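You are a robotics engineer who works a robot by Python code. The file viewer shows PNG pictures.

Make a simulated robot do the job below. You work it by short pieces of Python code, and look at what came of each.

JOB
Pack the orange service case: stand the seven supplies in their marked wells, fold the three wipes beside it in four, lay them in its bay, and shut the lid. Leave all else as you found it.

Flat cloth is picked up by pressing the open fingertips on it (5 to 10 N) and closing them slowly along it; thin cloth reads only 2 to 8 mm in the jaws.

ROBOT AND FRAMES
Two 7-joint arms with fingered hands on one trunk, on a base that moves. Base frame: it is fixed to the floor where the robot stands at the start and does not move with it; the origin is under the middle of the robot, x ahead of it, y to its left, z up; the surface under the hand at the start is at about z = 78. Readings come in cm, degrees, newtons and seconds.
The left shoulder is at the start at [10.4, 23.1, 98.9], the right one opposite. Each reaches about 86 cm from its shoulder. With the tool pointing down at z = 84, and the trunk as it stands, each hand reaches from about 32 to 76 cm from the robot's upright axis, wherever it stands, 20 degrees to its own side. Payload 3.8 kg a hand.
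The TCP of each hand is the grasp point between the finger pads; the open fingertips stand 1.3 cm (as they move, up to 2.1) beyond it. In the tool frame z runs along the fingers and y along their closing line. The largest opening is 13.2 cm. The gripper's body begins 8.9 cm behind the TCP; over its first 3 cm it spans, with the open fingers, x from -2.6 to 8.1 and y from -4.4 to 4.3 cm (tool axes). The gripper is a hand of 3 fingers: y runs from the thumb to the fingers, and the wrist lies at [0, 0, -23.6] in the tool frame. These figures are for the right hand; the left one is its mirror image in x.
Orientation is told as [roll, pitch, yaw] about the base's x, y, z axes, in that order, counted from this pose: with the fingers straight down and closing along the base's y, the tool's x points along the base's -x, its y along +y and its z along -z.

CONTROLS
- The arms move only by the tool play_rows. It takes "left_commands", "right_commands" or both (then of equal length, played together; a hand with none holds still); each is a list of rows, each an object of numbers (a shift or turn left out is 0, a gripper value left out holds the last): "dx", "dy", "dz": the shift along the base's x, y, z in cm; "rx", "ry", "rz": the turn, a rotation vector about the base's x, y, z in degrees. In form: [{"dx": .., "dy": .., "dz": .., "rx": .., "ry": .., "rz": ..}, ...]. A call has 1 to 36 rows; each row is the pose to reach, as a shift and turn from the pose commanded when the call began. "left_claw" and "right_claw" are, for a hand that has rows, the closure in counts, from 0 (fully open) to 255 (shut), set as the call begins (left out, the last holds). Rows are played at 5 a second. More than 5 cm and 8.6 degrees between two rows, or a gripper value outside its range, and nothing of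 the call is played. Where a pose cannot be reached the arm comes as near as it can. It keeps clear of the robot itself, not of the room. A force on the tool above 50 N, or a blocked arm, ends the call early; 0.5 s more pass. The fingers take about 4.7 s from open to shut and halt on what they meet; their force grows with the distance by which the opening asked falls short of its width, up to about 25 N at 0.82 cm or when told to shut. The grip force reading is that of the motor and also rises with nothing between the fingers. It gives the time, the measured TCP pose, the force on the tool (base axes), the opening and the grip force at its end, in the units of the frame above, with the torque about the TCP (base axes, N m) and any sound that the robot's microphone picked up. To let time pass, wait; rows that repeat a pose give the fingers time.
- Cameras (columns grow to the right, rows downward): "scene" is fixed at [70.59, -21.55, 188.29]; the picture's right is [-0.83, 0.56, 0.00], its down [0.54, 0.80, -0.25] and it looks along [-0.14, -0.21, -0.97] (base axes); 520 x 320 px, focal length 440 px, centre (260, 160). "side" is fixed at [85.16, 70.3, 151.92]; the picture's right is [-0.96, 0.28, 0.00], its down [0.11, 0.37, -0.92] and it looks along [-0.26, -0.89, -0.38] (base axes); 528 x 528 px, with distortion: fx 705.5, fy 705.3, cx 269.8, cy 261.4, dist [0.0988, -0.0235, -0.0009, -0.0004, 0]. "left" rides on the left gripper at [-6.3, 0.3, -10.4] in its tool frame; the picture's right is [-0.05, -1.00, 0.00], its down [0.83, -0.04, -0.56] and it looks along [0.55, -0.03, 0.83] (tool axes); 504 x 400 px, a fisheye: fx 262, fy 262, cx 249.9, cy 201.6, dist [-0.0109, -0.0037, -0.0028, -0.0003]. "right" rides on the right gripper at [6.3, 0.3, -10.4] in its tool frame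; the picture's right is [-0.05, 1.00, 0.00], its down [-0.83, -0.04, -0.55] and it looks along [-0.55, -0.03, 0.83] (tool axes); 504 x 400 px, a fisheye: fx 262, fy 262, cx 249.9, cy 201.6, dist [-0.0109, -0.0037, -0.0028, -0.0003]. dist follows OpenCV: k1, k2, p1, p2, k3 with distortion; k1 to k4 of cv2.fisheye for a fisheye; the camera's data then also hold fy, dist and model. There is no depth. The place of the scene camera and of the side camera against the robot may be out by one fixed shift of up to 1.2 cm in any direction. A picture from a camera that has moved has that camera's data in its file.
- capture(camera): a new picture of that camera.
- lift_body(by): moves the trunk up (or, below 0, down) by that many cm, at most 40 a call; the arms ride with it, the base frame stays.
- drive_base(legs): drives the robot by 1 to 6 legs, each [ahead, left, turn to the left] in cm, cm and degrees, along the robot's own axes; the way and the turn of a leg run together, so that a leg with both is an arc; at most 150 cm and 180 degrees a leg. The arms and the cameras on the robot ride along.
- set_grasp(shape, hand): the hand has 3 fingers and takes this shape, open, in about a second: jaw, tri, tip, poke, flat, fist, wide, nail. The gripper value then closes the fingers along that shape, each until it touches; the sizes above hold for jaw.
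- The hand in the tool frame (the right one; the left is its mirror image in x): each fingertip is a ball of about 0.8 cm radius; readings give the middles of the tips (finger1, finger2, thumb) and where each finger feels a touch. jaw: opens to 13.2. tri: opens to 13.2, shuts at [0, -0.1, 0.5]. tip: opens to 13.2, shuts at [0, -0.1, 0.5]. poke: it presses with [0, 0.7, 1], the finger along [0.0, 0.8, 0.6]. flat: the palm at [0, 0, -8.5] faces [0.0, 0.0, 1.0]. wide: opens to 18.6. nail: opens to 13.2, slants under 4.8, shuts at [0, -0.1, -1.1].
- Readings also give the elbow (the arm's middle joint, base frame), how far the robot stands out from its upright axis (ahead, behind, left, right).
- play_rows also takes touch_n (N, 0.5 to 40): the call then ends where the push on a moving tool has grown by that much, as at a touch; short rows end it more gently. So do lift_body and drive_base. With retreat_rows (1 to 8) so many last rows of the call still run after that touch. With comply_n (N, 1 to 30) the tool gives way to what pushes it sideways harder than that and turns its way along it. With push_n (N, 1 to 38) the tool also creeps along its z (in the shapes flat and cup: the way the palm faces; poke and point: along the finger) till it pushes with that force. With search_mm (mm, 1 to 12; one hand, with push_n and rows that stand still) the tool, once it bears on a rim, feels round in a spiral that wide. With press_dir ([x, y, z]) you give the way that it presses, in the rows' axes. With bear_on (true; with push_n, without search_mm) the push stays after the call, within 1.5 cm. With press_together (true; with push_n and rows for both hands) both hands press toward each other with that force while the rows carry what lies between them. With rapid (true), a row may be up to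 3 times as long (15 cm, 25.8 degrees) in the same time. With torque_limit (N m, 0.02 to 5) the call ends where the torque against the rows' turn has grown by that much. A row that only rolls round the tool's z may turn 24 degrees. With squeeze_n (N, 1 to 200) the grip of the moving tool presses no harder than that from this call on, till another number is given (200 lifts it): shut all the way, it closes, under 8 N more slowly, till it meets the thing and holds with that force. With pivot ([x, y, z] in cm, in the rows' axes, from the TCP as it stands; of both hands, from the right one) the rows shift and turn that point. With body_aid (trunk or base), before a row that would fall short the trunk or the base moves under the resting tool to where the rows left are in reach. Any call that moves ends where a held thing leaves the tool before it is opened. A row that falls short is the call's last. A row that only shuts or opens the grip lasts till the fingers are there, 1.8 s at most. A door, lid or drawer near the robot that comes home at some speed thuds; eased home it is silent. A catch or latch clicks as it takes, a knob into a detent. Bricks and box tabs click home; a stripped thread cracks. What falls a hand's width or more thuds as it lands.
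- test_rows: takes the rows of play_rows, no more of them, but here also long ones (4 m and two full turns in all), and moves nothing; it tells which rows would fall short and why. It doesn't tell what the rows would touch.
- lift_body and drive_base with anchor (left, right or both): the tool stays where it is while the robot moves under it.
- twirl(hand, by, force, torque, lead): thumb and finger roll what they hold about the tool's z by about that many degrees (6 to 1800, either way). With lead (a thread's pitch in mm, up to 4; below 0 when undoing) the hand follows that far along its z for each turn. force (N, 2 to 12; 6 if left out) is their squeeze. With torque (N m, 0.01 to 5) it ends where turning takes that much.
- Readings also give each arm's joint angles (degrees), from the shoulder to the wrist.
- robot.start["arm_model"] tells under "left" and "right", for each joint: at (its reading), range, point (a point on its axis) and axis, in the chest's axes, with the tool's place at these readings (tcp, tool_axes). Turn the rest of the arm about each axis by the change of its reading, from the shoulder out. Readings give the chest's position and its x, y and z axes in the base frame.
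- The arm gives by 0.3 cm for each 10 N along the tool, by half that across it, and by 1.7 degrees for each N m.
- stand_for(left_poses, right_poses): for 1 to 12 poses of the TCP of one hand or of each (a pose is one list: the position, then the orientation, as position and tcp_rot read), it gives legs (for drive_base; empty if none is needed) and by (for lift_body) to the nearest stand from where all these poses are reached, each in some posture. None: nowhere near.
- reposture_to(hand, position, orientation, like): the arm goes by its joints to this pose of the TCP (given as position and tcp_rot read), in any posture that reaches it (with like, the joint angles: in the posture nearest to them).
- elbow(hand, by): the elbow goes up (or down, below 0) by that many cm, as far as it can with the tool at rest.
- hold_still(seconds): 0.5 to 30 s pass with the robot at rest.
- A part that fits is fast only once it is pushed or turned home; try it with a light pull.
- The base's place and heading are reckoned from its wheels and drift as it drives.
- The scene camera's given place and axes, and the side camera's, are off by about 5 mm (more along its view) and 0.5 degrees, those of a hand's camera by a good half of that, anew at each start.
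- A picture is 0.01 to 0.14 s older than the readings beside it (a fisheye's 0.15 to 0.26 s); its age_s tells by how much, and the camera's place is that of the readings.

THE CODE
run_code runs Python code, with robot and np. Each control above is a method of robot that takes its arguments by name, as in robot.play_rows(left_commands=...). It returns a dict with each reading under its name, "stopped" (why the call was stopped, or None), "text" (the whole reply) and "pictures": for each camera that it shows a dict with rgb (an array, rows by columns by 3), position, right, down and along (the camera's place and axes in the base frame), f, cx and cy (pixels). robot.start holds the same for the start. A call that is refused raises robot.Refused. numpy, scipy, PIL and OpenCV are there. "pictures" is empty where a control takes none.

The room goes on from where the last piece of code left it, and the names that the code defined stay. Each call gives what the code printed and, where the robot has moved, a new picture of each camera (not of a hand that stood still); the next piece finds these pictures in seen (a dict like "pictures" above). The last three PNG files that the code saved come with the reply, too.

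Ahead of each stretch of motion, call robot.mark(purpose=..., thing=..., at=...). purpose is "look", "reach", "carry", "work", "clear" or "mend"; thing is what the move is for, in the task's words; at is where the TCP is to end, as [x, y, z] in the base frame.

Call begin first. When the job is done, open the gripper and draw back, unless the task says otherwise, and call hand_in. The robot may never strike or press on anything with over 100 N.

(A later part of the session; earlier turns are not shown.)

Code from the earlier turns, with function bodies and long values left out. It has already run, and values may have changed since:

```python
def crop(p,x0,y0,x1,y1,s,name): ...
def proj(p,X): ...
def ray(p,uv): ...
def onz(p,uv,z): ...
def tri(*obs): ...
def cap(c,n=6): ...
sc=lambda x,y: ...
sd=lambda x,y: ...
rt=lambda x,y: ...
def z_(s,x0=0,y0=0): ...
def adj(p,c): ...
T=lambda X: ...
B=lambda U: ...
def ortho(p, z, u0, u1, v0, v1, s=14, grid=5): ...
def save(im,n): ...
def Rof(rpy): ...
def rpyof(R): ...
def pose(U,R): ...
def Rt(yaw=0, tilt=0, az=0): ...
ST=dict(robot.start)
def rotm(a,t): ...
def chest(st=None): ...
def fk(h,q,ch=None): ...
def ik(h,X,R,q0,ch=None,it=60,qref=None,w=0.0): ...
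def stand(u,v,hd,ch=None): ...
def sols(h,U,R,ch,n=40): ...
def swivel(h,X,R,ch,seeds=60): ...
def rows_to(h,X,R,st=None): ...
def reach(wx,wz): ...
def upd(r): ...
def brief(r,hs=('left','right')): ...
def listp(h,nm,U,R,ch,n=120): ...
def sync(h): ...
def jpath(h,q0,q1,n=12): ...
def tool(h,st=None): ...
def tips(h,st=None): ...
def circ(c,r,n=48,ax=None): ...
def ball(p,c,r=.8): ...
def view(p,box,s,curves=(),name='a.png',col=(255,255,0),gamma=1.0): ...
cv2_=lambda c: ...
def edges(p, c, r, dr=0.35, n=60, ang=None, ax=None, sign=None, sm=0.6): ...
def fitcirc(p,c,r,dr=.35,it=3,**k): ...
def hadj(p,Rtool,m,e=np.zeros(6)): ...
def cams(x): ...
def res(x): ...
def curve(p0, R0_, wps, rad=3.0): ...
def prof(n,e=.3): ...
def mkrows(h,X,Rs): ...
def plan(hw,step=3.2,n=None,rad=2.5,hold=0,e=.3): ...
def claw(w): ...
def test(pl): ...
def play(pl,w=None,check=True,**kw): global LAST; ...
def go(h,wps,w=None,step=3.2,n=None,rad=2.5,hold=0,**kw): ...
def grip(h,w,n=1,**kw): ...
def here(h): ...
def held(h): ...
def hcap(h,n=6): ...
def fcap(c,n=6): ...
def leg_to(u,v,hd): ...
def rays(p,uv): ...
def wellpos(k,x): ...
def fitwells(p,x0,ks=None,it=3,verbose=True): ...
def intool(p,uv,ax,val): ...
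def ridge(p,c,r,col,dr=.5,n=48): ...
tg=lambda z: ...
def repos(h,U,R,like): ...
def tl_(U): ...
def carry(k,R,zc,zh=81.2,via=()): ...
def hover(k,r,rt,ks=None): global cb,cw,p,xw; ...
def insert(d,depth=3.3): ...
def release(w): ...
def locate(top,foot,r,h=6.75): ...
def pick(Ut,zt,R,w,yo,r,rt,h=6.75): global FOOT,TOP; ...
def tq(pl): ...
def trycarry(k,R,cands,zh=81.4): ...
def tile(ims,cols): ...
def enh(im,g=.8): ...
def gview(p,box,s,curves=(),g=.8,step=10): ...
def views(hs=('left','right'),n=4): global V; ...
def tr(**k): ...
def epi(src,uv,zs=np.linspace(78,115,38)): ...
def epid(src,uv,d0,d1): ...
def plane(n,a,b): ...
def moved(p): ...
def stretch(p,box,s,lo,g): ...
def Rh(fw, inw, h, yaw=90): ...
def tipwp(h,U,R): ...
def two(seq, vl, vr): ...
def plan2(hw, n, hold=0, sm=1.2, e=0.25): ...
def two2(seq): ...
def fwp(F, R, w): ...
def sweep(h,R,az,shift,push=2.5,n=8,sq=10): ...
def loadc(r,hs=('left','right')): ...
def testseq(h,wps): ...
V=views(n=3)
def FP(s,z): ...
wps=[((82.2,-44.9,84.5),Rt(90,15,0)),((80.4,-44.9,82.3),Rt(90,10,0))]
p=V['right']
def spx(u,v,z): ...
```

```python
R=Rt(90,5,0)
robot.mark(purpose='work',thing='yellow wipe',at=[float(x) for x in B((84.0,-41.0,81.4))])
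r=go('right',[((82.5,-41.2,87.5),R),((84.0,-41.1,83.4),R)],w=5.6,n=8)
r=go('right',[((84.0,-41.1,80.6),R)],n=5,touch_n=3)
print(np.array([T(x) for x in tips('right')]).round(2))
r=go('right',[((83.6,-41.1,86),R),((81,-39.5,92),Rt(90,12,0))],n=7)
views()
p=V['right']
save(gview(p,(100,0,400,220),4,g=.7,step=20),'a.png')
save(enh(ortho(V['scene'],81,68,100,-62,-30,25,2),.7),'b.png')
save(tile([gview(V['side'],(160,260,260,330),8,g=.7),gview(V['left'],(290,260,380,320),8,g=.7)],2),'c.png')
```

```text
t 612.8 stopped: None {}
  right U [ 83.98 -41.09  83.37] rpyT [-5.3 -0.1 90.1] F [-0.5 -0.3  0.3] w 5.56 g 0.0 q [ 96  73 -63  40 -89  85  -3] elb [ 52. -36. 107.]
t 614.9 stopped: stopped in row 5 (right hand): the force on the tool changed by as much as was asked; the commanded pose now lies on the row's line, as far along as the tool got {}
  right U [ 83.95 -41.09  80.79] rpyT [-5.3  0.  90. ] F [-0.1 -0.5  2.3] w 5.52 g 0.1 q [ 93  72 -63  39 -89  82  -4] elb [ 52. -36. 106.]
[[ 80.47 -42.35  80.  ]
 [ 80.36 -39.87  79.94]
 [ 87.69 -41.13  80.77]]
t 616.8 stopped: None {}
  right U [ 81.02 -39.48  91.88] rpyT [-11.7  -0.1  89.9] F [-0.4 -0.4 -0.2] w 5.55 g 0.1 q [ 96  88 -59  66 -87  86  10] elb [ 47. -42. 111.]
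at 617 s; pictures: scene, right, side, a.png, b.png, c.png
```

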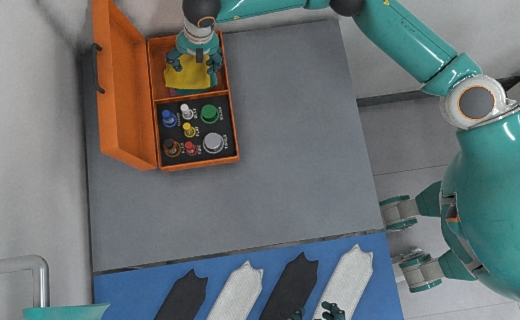

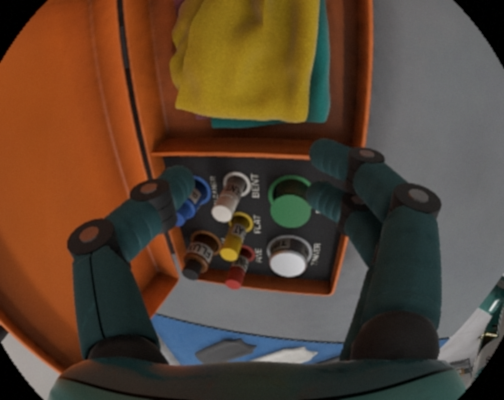

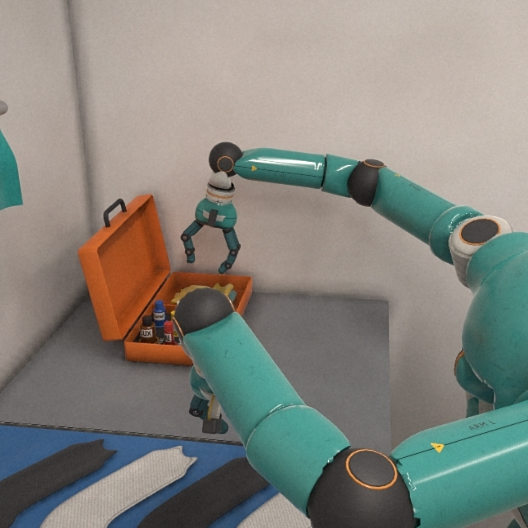

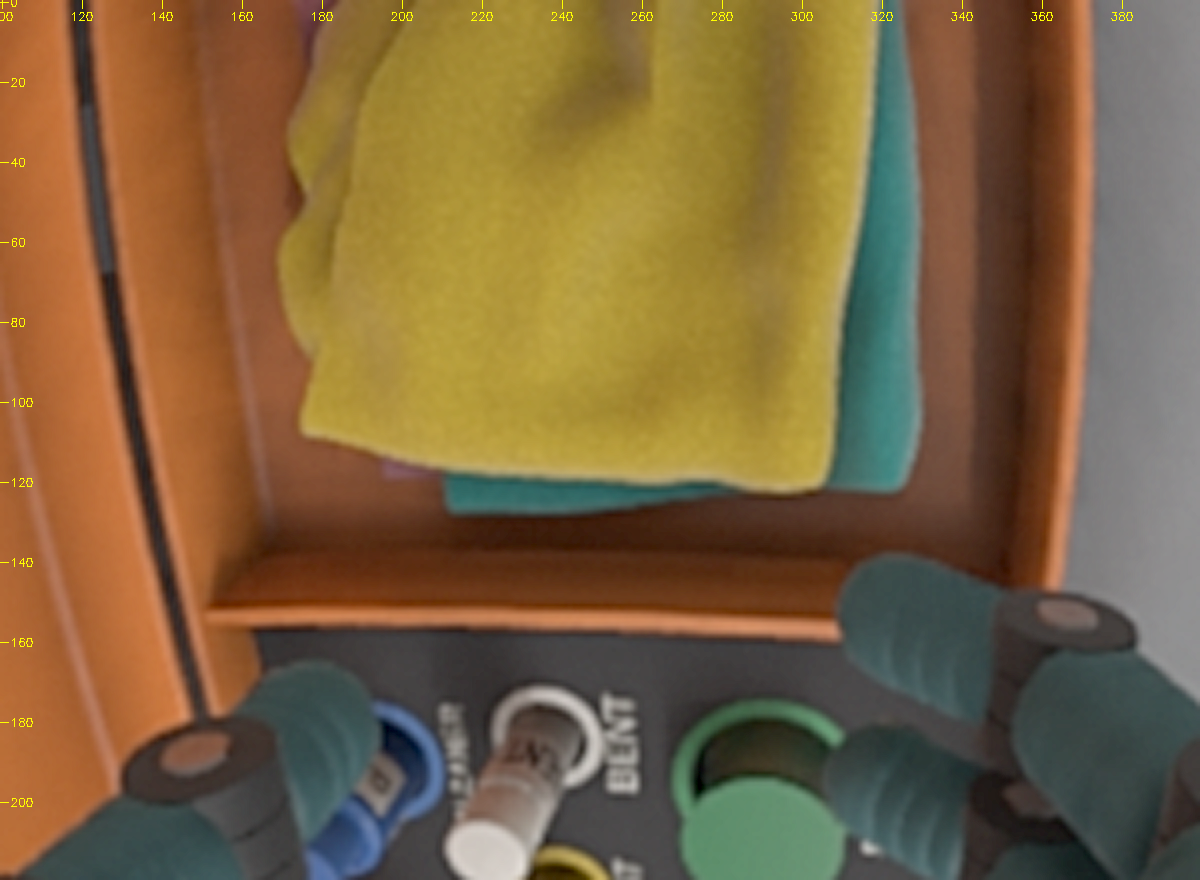

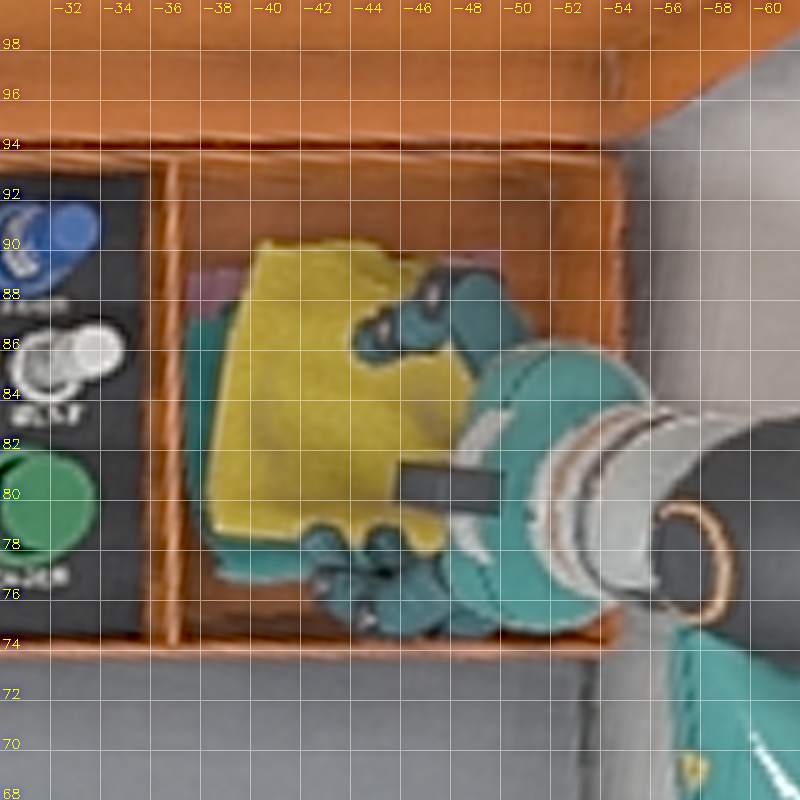

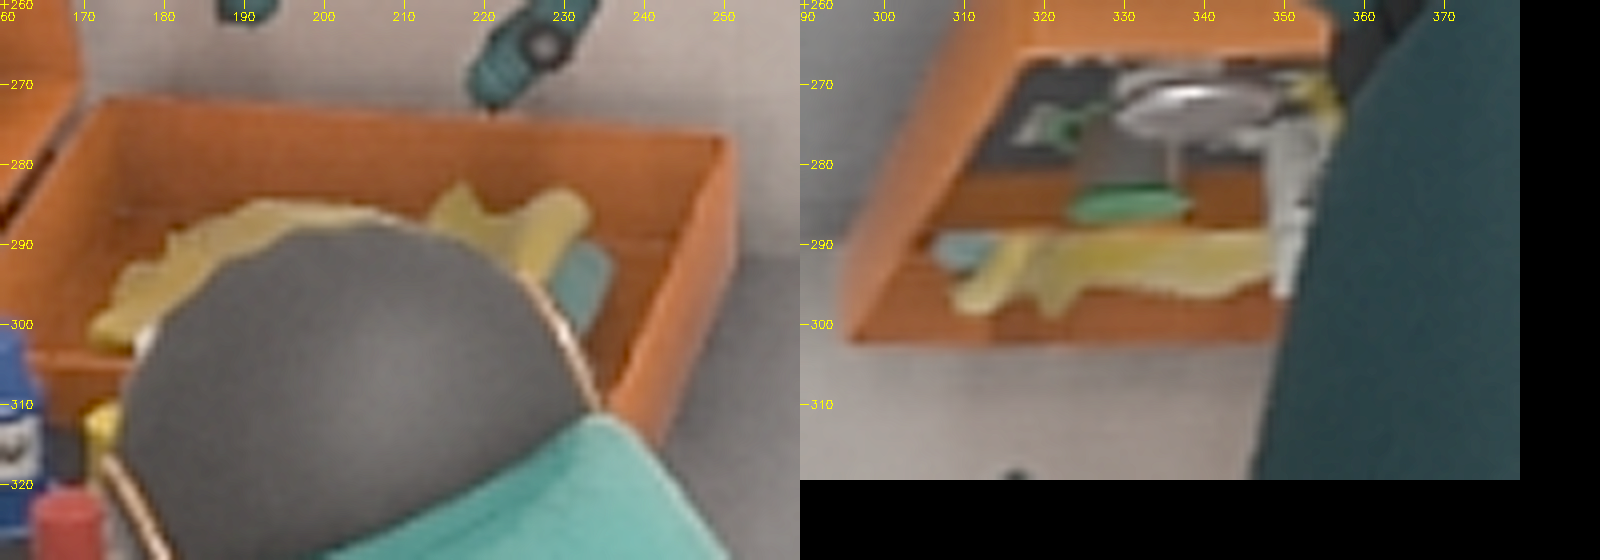

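```python
views()
save(gview(V['side'],(40,140,300,400),4,step=20),'a.png')
save(gview(V['scene'],(60,0,280,190),5,step=10),'b.png')
save(tile([enh(V['left']['rgb']),enh(V['right']['rgb'])]) if False else np.hstack([enh(V['left']['rgb']),enh(V['right']['rgb'])]),'c.png')
print({k:v for k,v in ST.items() if k not in('pictures','text')})
```

```text
{'stopped': None, 'time': 616.8, 'left_position': [65.08, -9.46, 91.89], 'left_tcp_rot': [3.1, 22.7, 60.7], 'left_ft_force': [-0.4, 0.4, 0.2], 'left_wrist_torque': [-0.06, -0.08, 0.05], 'left_width': 3.21, 'left_grip_force': 0.0, 'left_shape': 'tri', 'left_fingertips': [[-1.21, 2.49, 0.6], [1.23, 2.38, 0.48], [0.01, -2.52, 0.37]], 'left_joint angles': [106.8, 60.5, -61.0, 98.8, -69.8, 83.6, 50.9], 'left_elbow': [62.9, 26.3, 108.6], 'right_position': [56.75, -70.02, 91.88], 'right_tcp_rot': [-11.7, -0.1, 64.9], 'right_ft_force': [-0.5, -0.2, -0.2], 'right_wrist_torque': [0.05, -0.07, 0.02], 'right_width': 5.55, 'right_grip_force': 0.1, 'right_shape': 'tri', 'right_fingertips': [[1.16, 3.56, 0.5], [-1.22, 3.65, 0.52], [0.04, -3.72, 0.37]], 'right_joint angles': [96.1, 88.2, -59.1, 66.1, -87.2, 85.8, 10.0], 'right_elbow': [24.69, -57.49, 111.0], 'trunk travel left (down, up)': [-36.7, 11.5], 'robot x, y, heading': [15.53, -1.18, -17.6], 'stands out': [66.0, 28.0, 47.0, 62.0], 'chest position': [19.93, -2.41, 106.58], 'chest axes': [[0.8453, -0.2666, -0.463], [0.3008, 0.9537, 0.0], [0.4416, -0.1393, 0.8863]], 'arm_model': {'left': {'at': [157.0, 46.14, -78.93, 87.15, -55.61, 102.76, -10.55], 'range': [[-66.0, 170.0], [-23.0, 147.0], [-147.0, 147.0], [2.0, 144.0], [-164.0, 164.0], [-115.0, 115.0], [-172.0, 172.0]], 'point': [[2.0, 17.39, 0.0], [2.8, 23.13, 3.74], [6.1, 25.3, 12.57], [13.84, 27.49, 33.86], [15.1, 19.16, 39.2], [15.62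, -0.26, 44.88], [18.72, -0.24, 40.33]], 'axis': [[0.0, -0.9553, -0.2955], [-0.9205, -0.1155, 0.3732], [-0.3419, -0.2243, -0.9126], [0.9397, -0.0725, -0.3342], [-0.0258, 0.9595, -0.2807], [0.8122, 0.1838, 0.5537], [-0.5628, -0.0034, 0.8266]], 'slides': [False, False, False, False, False, False, False], 'tcp': [28.92, -0.17, 25.34], 'tool_axes': [[-0.8266, -0.0008, -0.5628], [-0.0026, 1.0, 0.0024], [0.5628, 0.0034, -0.8266]]}, 'right': {'at': [81.42, 146.47, -19.32, 102.04, -38.76, 113.72, 103.23], 'range': [[-66.0, 170.0], [-23.0, 147.0], [-147.0, 147.0], [2.0, 144.0], [-164.0, 164.0], [-115.0, 115.0], [-172.0, 172.0]], 'point': [[2.0, -17.39, 0.0], [4.02, -23.78, 1.66], [-2.04, -30.66, 4.74], [-15.0, -46.53, 14.65], [-11.65, -46.54, 24.05], [-1.21, -42.26, 40.85], [1.85, -42.25, 36.28]], 'axis': [[0.0, -0.9553, 0.2955], [-0.1492, -0.2922, -0.9446], [-0.626, -0.7116, 0.319], [-0.673, 0.6996, 0.24], [0.5159, 0.2114, 0.8301], [-0.1929, 0.9728, -0.1279], [0.5566, 0.0011, -0.8308]], 'slides': [False, False, False, False, False, False, False], 'tcp': [11.94, -42.23, 21.21], 'tool_axes': [[-0.8308, -0.0026, -0.5566], [-0.0028, 1.0, -0.0005], [0.5566, 0.0011, -0.8308]]}}, "right joints allow a turn about the tool's z of": [160.0, -180.0], 'left_mean force': [-0.47, 0.3, 0.47], 'right_mean force': [-1.32, -1.74, 2.72], 'right_touch': [[1.5, 2.92, 1.38], [-0.98, 2.98, 1.49], None], 'stops so far': 1, 'stopped in leg 1': "the robot was blocked (the scanner: something stands in the base's way); the commanded pose is now the measured one", 'stopped in row 9 (right hand)': "the force on the tool changed by as much as was asked; the commanded pose now lies on the row's line, as far along as the tool got", 'stopped in row 10 (right hand)': "the force on the tool changed by as much as was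 asked; the commanded pose now lies on the row's line, as far along as the tool got", 'stopped in row 4 (right hand)': "the force on the tool changed by as much as was asked; the commanded pose now lies on the row's line, as far along as the tool got", 'stopped in row 8 (right hand)': "the force on the tool changed by as much as was asked; the commanded pose now lies on the row's line, as far along as the tool got", "left joints allow a turn about the tool's z of": [220.0, -130.0], 'left_touch': [None, [1.07, 0.67, 1.59], None], 'stopped in row 9 (left hand)': "the force on the tool changed by as much as was asked; the commanded pose now lies on the row's line, as far along as the tool got", 'stopped in row 7 (right hand)': "the force on the tool changed by as much as was asked; the commanded pose now lies on the row's line, as far along as the tool got", 'stopped in row 6 (right hand)': "the force on the tool changed by as much as was asked; the commanded pose now lies on the row's line, as far along as the tool got", 'right_still pressing with': 3, 'stopped in row 3 (right hand)': "the force on the tool changed by as much as was asked; the commanded pose now lies on the row's line, as far along as the tool got", 'stopped in row 4 (left hand)': "the force on the tool changed by as much as was asked; the commanded pose now lies on the row's line, as far along as the tool got", 'left hand out of reach, approached as far as the arm can': 'row 7 (row 7: the arm is stretched; short by 0.1 cm and 0.0 degrees)', 'left_still pressing with': 4, 'stopped in row 3 (left hand)': "the force on the tool changed by as much as was asked; the commanded pose now lies on the row's line, as far along as the tool got", 'stopped in row 5 (right hand)': "the force on the tool changed by as much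 as was asked; the commanded pose now lies on the row's line, as far along as the tool got"}
at 617 s; pictures: a.png, b.png, c.png
```

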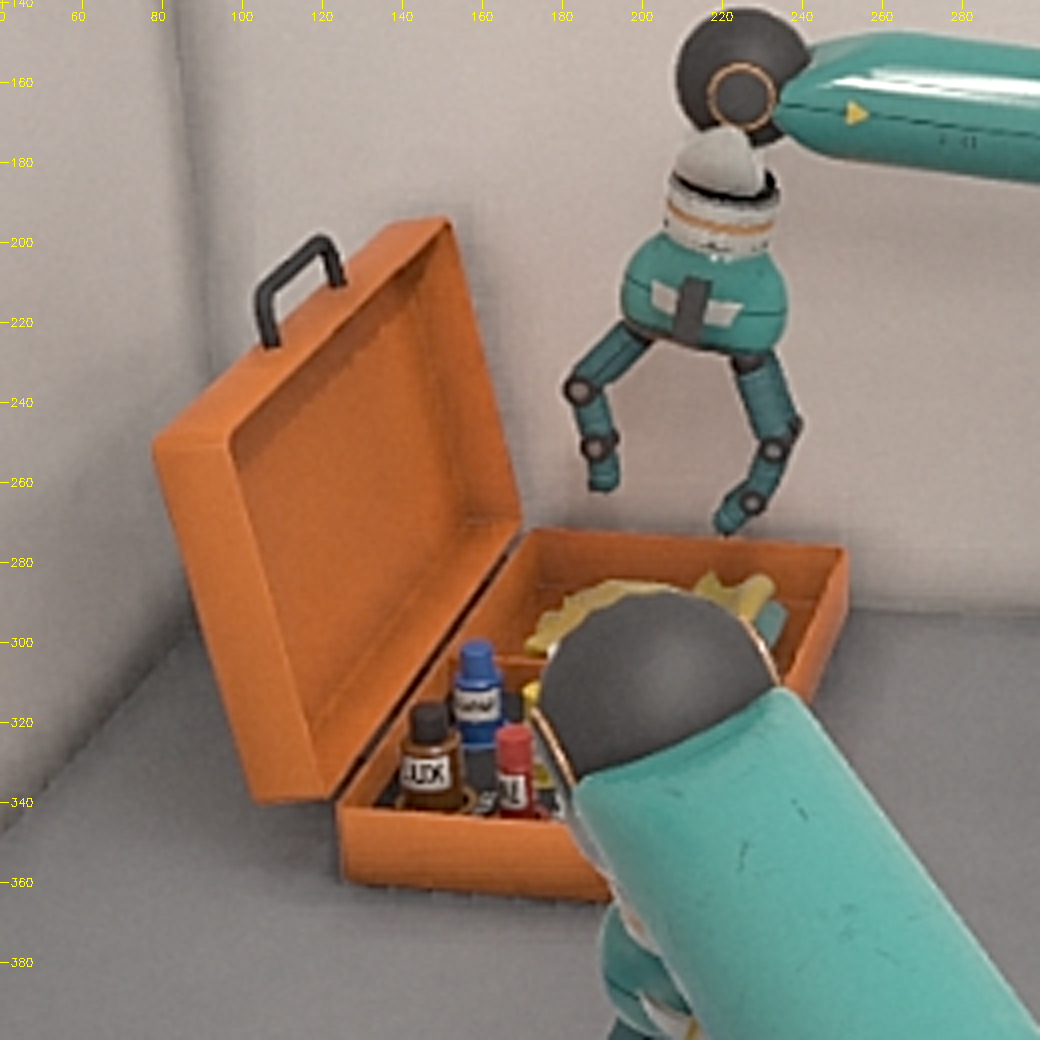

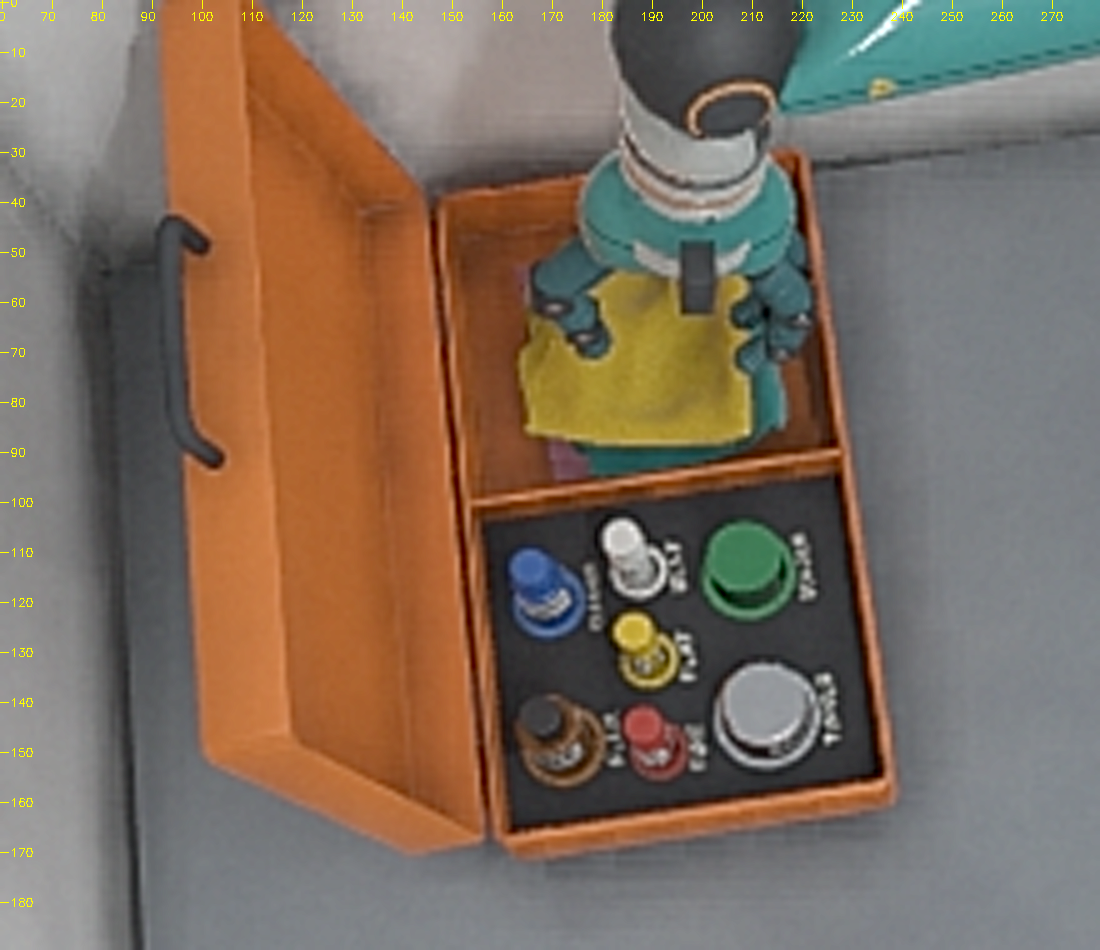

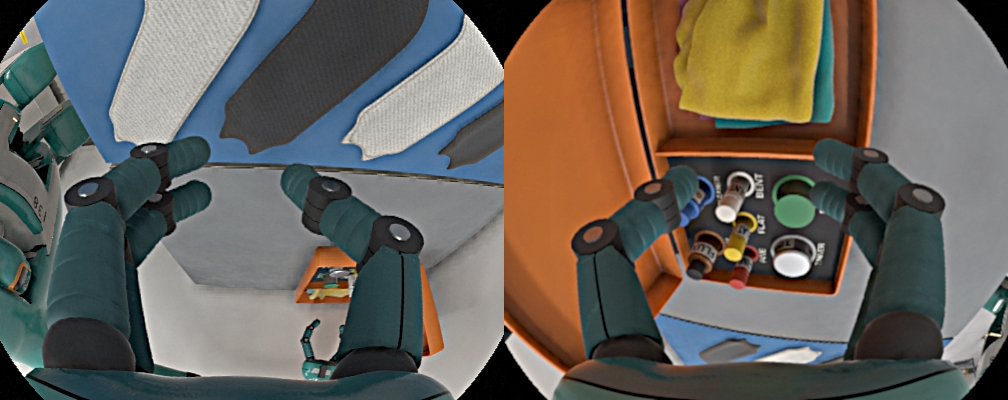

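```python
pts={'bar near':((96,86),(105.5,211.5)),'bar far':((93.7,44.5),(120,199.5)),'foot near':((102.5,91.5),(107,225.5)),'foot far':((99.7,48.5),(123.7,210.5)),
'front inner near':((117.5,146.5),(97,249.5)),'front outer near':((100.3,150),(78,250)),'hinge inner near':((156.3,166.5),(122,338.5)),'hinge outer near':((141.7,169.7),(103,339.5)),
'base hinge near':((159,166.5),(124,341.3)),'hinge inner far':((144.5,38),(169.7,270.5)),'base hinge far':((147.5,39),(171,272)),'base front far':((220.5,30),(251.5,276.5))}
for k,(a,b) in pts.items():
    X,e=tr(scene=a,side=b);print(k,X.round(2),np.round(e,2))
print(T(onz(V['scene'],(238.3,156),82.4)),T(onz(V['scene'],(159,166.5),82.4)))
save(gview(V['side'],(90,185,140,235),16,step=5),'a.png')
save(gview(V['scene'],(75,35,135,100),14,step=5),'b.png')
```

```text
bar near [100.18 -31.32 104.67] [0.01 0.01]
bar far [100.43 -41.05 104.14] [0.14 0.14]
foot near [100.04 -31.37 101.6 ] [0.12 0.12]
foot far [100.04 -41.54 101.48] [0.08 0.08]
front inner near [ 97.65 -19.   101.32] [0.05 0.05]
front outer near [101.32 -18.86 101.03] [0. 0.]
hinge inner near [ 94.11 -18.8   82.44] [0.04 0.04]
hinge outer near [ 97.92 -18.62  81.99] [0.04 0.04]
base hinge near [ 93.67 -18.85  81.81] [0.05 0.05]
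hinge inner far [ 94.32 -54.61  81.85] [0.1 0.1]
base hinge far [ 93.75 -54.28  81.63] [0.26 0.26]
base front far [ 73.82 -53.9   81.97] [0.02 0.02]
[ 73.85 -18.45  82.4 ] [ 93.5 -18.7  82.4]
at 617 s; pictures: a.png, b.png
```

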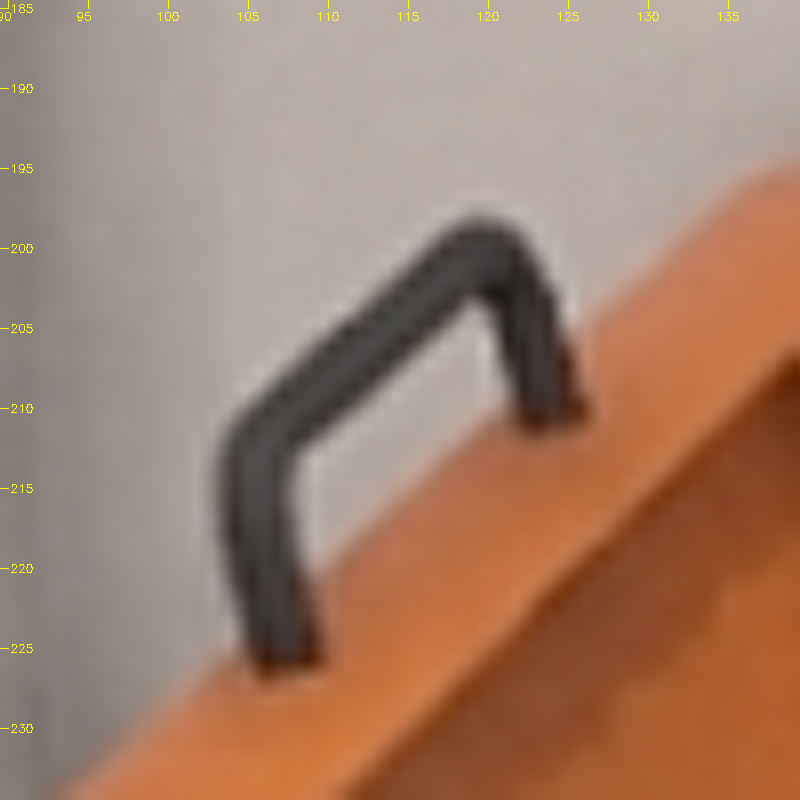

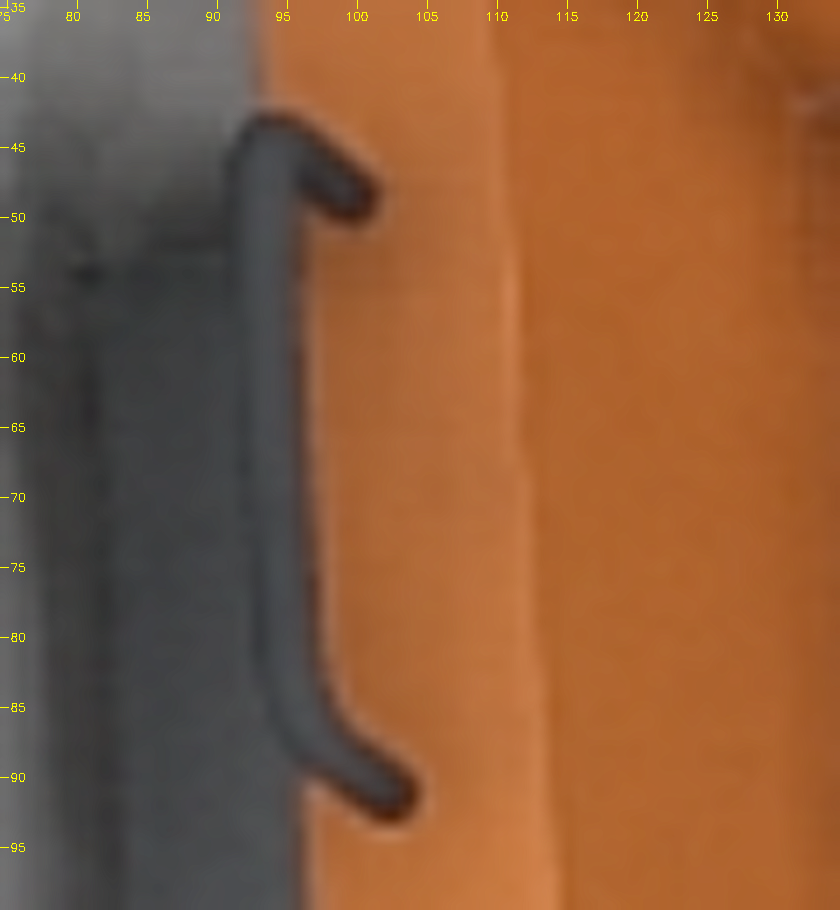

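```python
HG=np.array([93.65,82.0]);BAR=np.array([100.05,-35.8,104.4])
RB=np.hypot(BAR[0]-HG[0],BAR[2]-HG[1]);A0=np.degrees(np.arctan2(BAR[2]-HG[1],-(BAR[0]-HG[0])));print(RB,A0)
def barat(a,v=-35.8): return np.array([HG[0]-RB*np.cos(np.radians(a)),v,HG[1]+RB*np.sin(np.radians(a))])
def zdir(t): return np.array([np.sin(np.radians(t)),0,-np.cos(np.radians(t))])
def ydir(t): return np.array([-np.cos(np.radians(t)),0,-np.sin(np.radians(t))])
print(T(Rt(90,48,0)[:,2]),T(Rt(90,48,0)[:,1]),T(Rt(90,48,0)[:,0]))
for t in (40,44,48,52):
    print('tilt',t)
    testseq('right',[([90,-37,103],Rt(90,t*.8,0)),(BAR+[-4,0,2.5],Rt(90,t,0)),(BAR+[.8,0,.5],Rt(90,t,0))])
q=np.array(ST['right_joint angles'])
for U,t in [([90,-37,103],38),(BAR+[-4,0,2.5],48),(BAR+[.8,0,.5],48)]+[(barat(a),48+(106-a)*.08) for a in (95,80,65,50,35,20,5)]:
    q,e=ik('right',B(np.array(U,float)),Rt(90,t,0),q);p,R,J,_=fk('right',q)
    print(np.round(U,1),round(t),q.round(0),round(e,2),'elb',T(J[3]).round(0),'wr',T(J[5]).round(0))
```

```text
23.296351645697662 105.94539590092283
[ 0.74 -0.   -0.67] [-0.67  0.   -0.74] [-0. -1. -0.]
tilt 40
right hand would fall short: row 3 (row 3: the arm is stretched; short by 2.2 cm and 0.0 degrees; no clear posture reaches the last pose from here; it does with the base 10.0 cm ahead and 0.0 to the left; it does with the tool turned by [-13.0, -27.0, 0.0] degrees about the base axes; with body_aid the robot looks for a place from which the rows are in reach)
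right fingertips at the last pose, as now bent (base frame): [[73.6, -75.1, 102.1], [74.6, -73.0, 102.1], [79.1, -76.4, 106.9]]
tilt 44
right hand would fall short: row 3 (row 3: the arm is stretched; short by 0.4 cm and 0.0 degrees; no clear posture reaches the last pose from here; it does with the base 10.0 cm ahead and 0.0 to the left; it does with the tool turned by [-13.0, -27.0, 0.0] degrees about the base axes; with body_aid the robot looks for a place from which the rows are in reach)
right fingertips at the last pose, as now bent (base frame): [[73.7, -75.2, 102.0], [74.8, -73.0, 102.0], [79.0, -76.3, 107.1]]
tilt 48
every row is in reach
right fingertips at the last pose, as now bent (base frame): [[73.9, -75.3, 101.8], [74.9, -73.1, 101.8], [78.8, -76.2, 107.3]]
tilt 52
every row is in reach
right fingertips at the last pose, as now bent (base frame): [[74.1, -75.4, 101.7], [75.1, -73.2, 101.7], [78.7, -76.2, 107.5]]
[ 90 -37 103] 38 [102.  87. -54.  67. -96.  70.  14.] 0.0 elb [ 47. -41. 113.] wr [ 75. -37. 122.]
[ 96.  -35.8 106.9] 48 [ 107.   80.  -54.   57. -102.   63.   11.] 0.0 elb [ 50. -38. 113.] wr [ 78. -36. 123.]
[100.8 -35.8 104.9] 48 [ 112.   67.  -54.   32. -102.   60.   -3.] 0.01 elb [ 55. -32. 112.] wr [ 83. -36. 121.]
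[ 95.7 -35.8 105.2] 49 [ 103.   82.  -53.   61. -102.   60.   14.] 0.0 elb [ 50. -39. 112.] wr [ 78. -36. 121.]
[ 89.6 -35.8 104.9] 50 [  94.   95.  -51.   82. -101.   57.   25.] 0.0 elb [ 44. -44. 113.] wr [ 71. -36. 120.]
[ 83.8 -35.8 103.1] 51 [  86.  108.  -51.   99. -100.   48.   35.] 0.0 elb [ 37. -46. 115.] wr [ 65. -36. 118.]
[ 78.7 -35.8  99.8] 52 [  79.  119.  -56.  113. -106.   36.   47.] 0.0 elb [ 32. -46. 118.] wr [ 60. -36. 114.]
[ 74.6 -35.8  95.4] 54 [  77.  126.  -65.  123. -126.   27.   68.] 0.0 elb [ 29. -46. 120.] wr [ 56. -36. 109.]
[ 71.8 -35.8  90. ] 55 [  81.  125.  -80.  129. -156.   26.   93.] 0.0 elb [ 29. -46. 119.] wr [ 52. -36. 104.]
[ 70.4 -35.8  84. ] 56 [ 147.  131. -147.  127. -163.   32.   76.] 0.0 elb [ 26. -49. 109.] wr [ 51. -36.  97.]
at 617 s; pictures: scene, side
```

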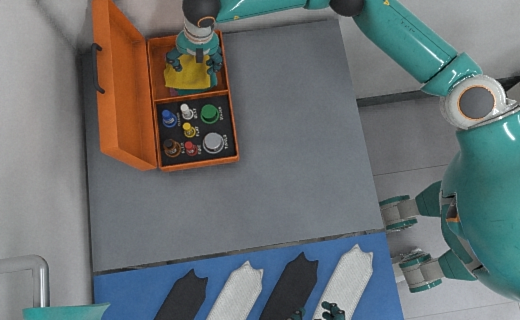

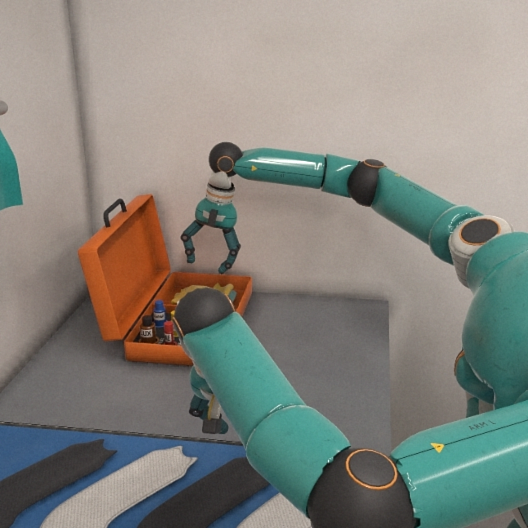

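```python
for te in (34,40,46):
    print('end tilt',te)
    q=np.array(ST['right_joint angles'])
    seq=[([90,-37,103],38),(BAR+[-4,0,2.5],48),(BAR+[.8,0,.5],48)]+[(barat(a),np.interp(a,[5,55,106],[te,48,48])) for a in (95,80,65,50,40,30,20,12,5)]
    for U,t in seq:
        q,e=ik('right',B(np.array(U,float)),Rt(90,t,0),q);p,R,J,_=fk('right',q)
        if U[2]<97: print('  ',np.round(U,1),round(t),q.round(0),round(e,2),'elb',T(J[3]).round(0),'wr',T(J[5]).round(0))
    testseq('right',[(np.array(U,float),Rt(90,t,0)) for U,t in seq])
```

```text
end tilt 34
   [ 75.8 -35.8  97. ] 44 [ 80. 120. -58. 114. -97.  42.  40.] 0.0 elb [ 32. -46. 119.] wr [ 59. -36. 114.]
   [ 73.5 -35.8  93.6] 41 [ 78. 122. -61. 118. -98.  39.  43.] 0.0 elb [ 31. -46. 119.] wr [ 58. -36. 111.]
   [ 71.8 -35.8  90. ] 38 [  76.  122.  -64.  120. -102.   36.   46.] 0.0 elb [ 31. -46. 119.] wr [ 57. -36. 109.]
   [ 70.9 -35.8  86.8] 36 [  74.  121.  -66.  120. -105.   35.   49.] 0.0 elb [ 32. -46. 118.] wr [ 57. -36. 106.]
   [ 70.4 -35.8  84. ] 34 [  72.  118.  -68.  120. -108.   34.   51.] 0.0 elb [ 33. -46. 118.] wr [ 57. -36. 104.]
every row is in reach
right fingertips at the last pose, as now bent (base frame): [[45.8, -62.2, 81.5], [46.8, -60.0, 81.5], [51.7, -63.6, 85.7]]
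end tilt 40
   [ 75.8 -35.8  97. ] 46 [ 80. 121. -58. 115. -99.  39.  43.] 0.0 elb [ 31. -46. 119.] wr [ 59. -36. 114.]
   [ 73.5 -35.8  93.6] 44 [  77.  124.  -62.  120. -104.   34.   48.] 0.0 elb [ 30. -46. 120.] wr [ 57. -36. 111.]
   [ 71.8 -35.8  90. ] 42 [  75.  124.  -66.  123. -112.   31.   55.] 0.0 elb [ 30. -46. 120.] wr [ 56. -36. 107.]
   [ 70.9 -35.8  86.8] 41 [  74.  122.  -69.  123. -119.   29.   61.] 0.0 elb [ 31. -46. 119.] wr [ 55. -36. 105.]
   [ 70.4 -35.8  84. ] 40 [  73.  120.  -72.  123. -125.   29.   65.] 0.0 elb [ 32. -46. 118.] wr [ 55. -36. 102.]
every row is in reach
right fingertips at the last pose, as now bent (base frame): [[46.0, -62.3, 81.3], [47.0, -60.1, 81.3], [51.5, -63.5, 86.0]]
end tilt 46
   [ 75.8 -35.8  97. ] 47 [  79.  122.  -59.  116. -103.   36.   46.] 0.0 elb [ 31. -46. 119.] wr [ 58. -36. 113.]
   [ 73.5 -35.8  93.6] 47 [  77.  125.  -63.  121. -111.   31.   55.] 0.01 elb [ 30. -46. 120.] wr [ 56. -36. 110.]
   [ 71.8 -35.8  90. ] 47 [  75.  125.  -69.  125. -125.   27.   66.] 0.01 elb [ 30. -46. 120.] wr [ 55. -36. 106.]
   [ 70.9 -35.8  86.8] 46 [  76.  123.  -75.  126. -137.   26.   76.] 0.0 elb [ 31. -46. 119.] wr [ 54. -36. 103.]
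   [ 70.4 -35.8  84. ] 46 [  76.  120.  -80.  126. -147.   26.   84.] 0.0 elb [ 32. -47. 118.] wr [ 53. -36. 100.]
every row is in reach
right fingertips at the last pose, as now bent (base frame): [[46.3, -62.4, 81.0], [47.3, -60.2, 81.0], [51.3, -63.4, 86.3]]
at 617 s; pictures: scene, side
```

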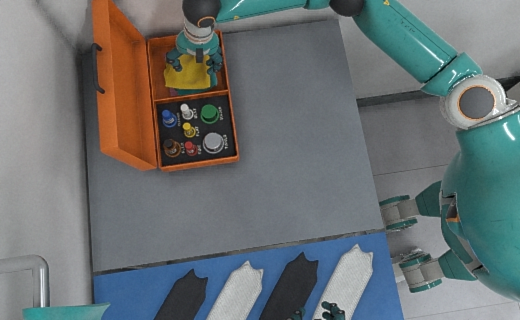

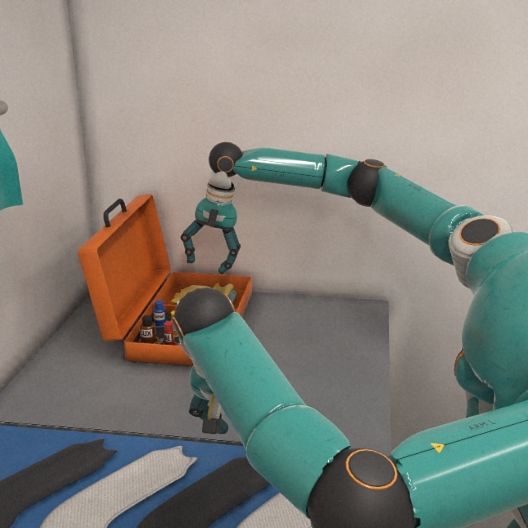

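```python
U=np.array([96.8,-35.8,106.2])
robot.mark(purpose='reach',thing='lid handle of the orange service case',at=[float(x) for x in B(BAR)])
go('right',[([86.5,-38,101],Rt(90,32,0)),(U,Rt(90,48,0))],w=2.8,step=2.6,rad=4)
views(('right',))
print(T(tips('right')) if False else [T(x).round(2) for x in tips('right')])
def barcurve(b=BAR): return np.array([B([b[0],v,b[2]]) for v in np.linspace(-41.4,-31.4,8)])
save(gview(V['right'],(60,40,440,360),3,curves=[barcurve()],step=20),'a.png')
save(gview(V['side'],(70,130,200,260),8,curves=[barcurve()],step=10),'b.png')
save(gview(V['scene'],(70,10,180,120),8,curves=[barcurve()],step=10),'c.png')
```

```text
t 619.6 stopped: None {}
  right U [ 96.82 -35.84 106.19] rpyT [-47.7   0.1  90.2] F [-0.2 -0.6 -0.2] w 2.79 g 0.0 q [ 107   78  -53   54 -103   63    9] elb [ 51. -37. 112.]
[array([ 95.73, -37.06, 104.24]), array([ 95.78, -34.62, 104.19]), array([ 98.69, -35.8 , 107.64])]
at 620 s; pictures: scene, right, side, a.png, b.png, c.png
```

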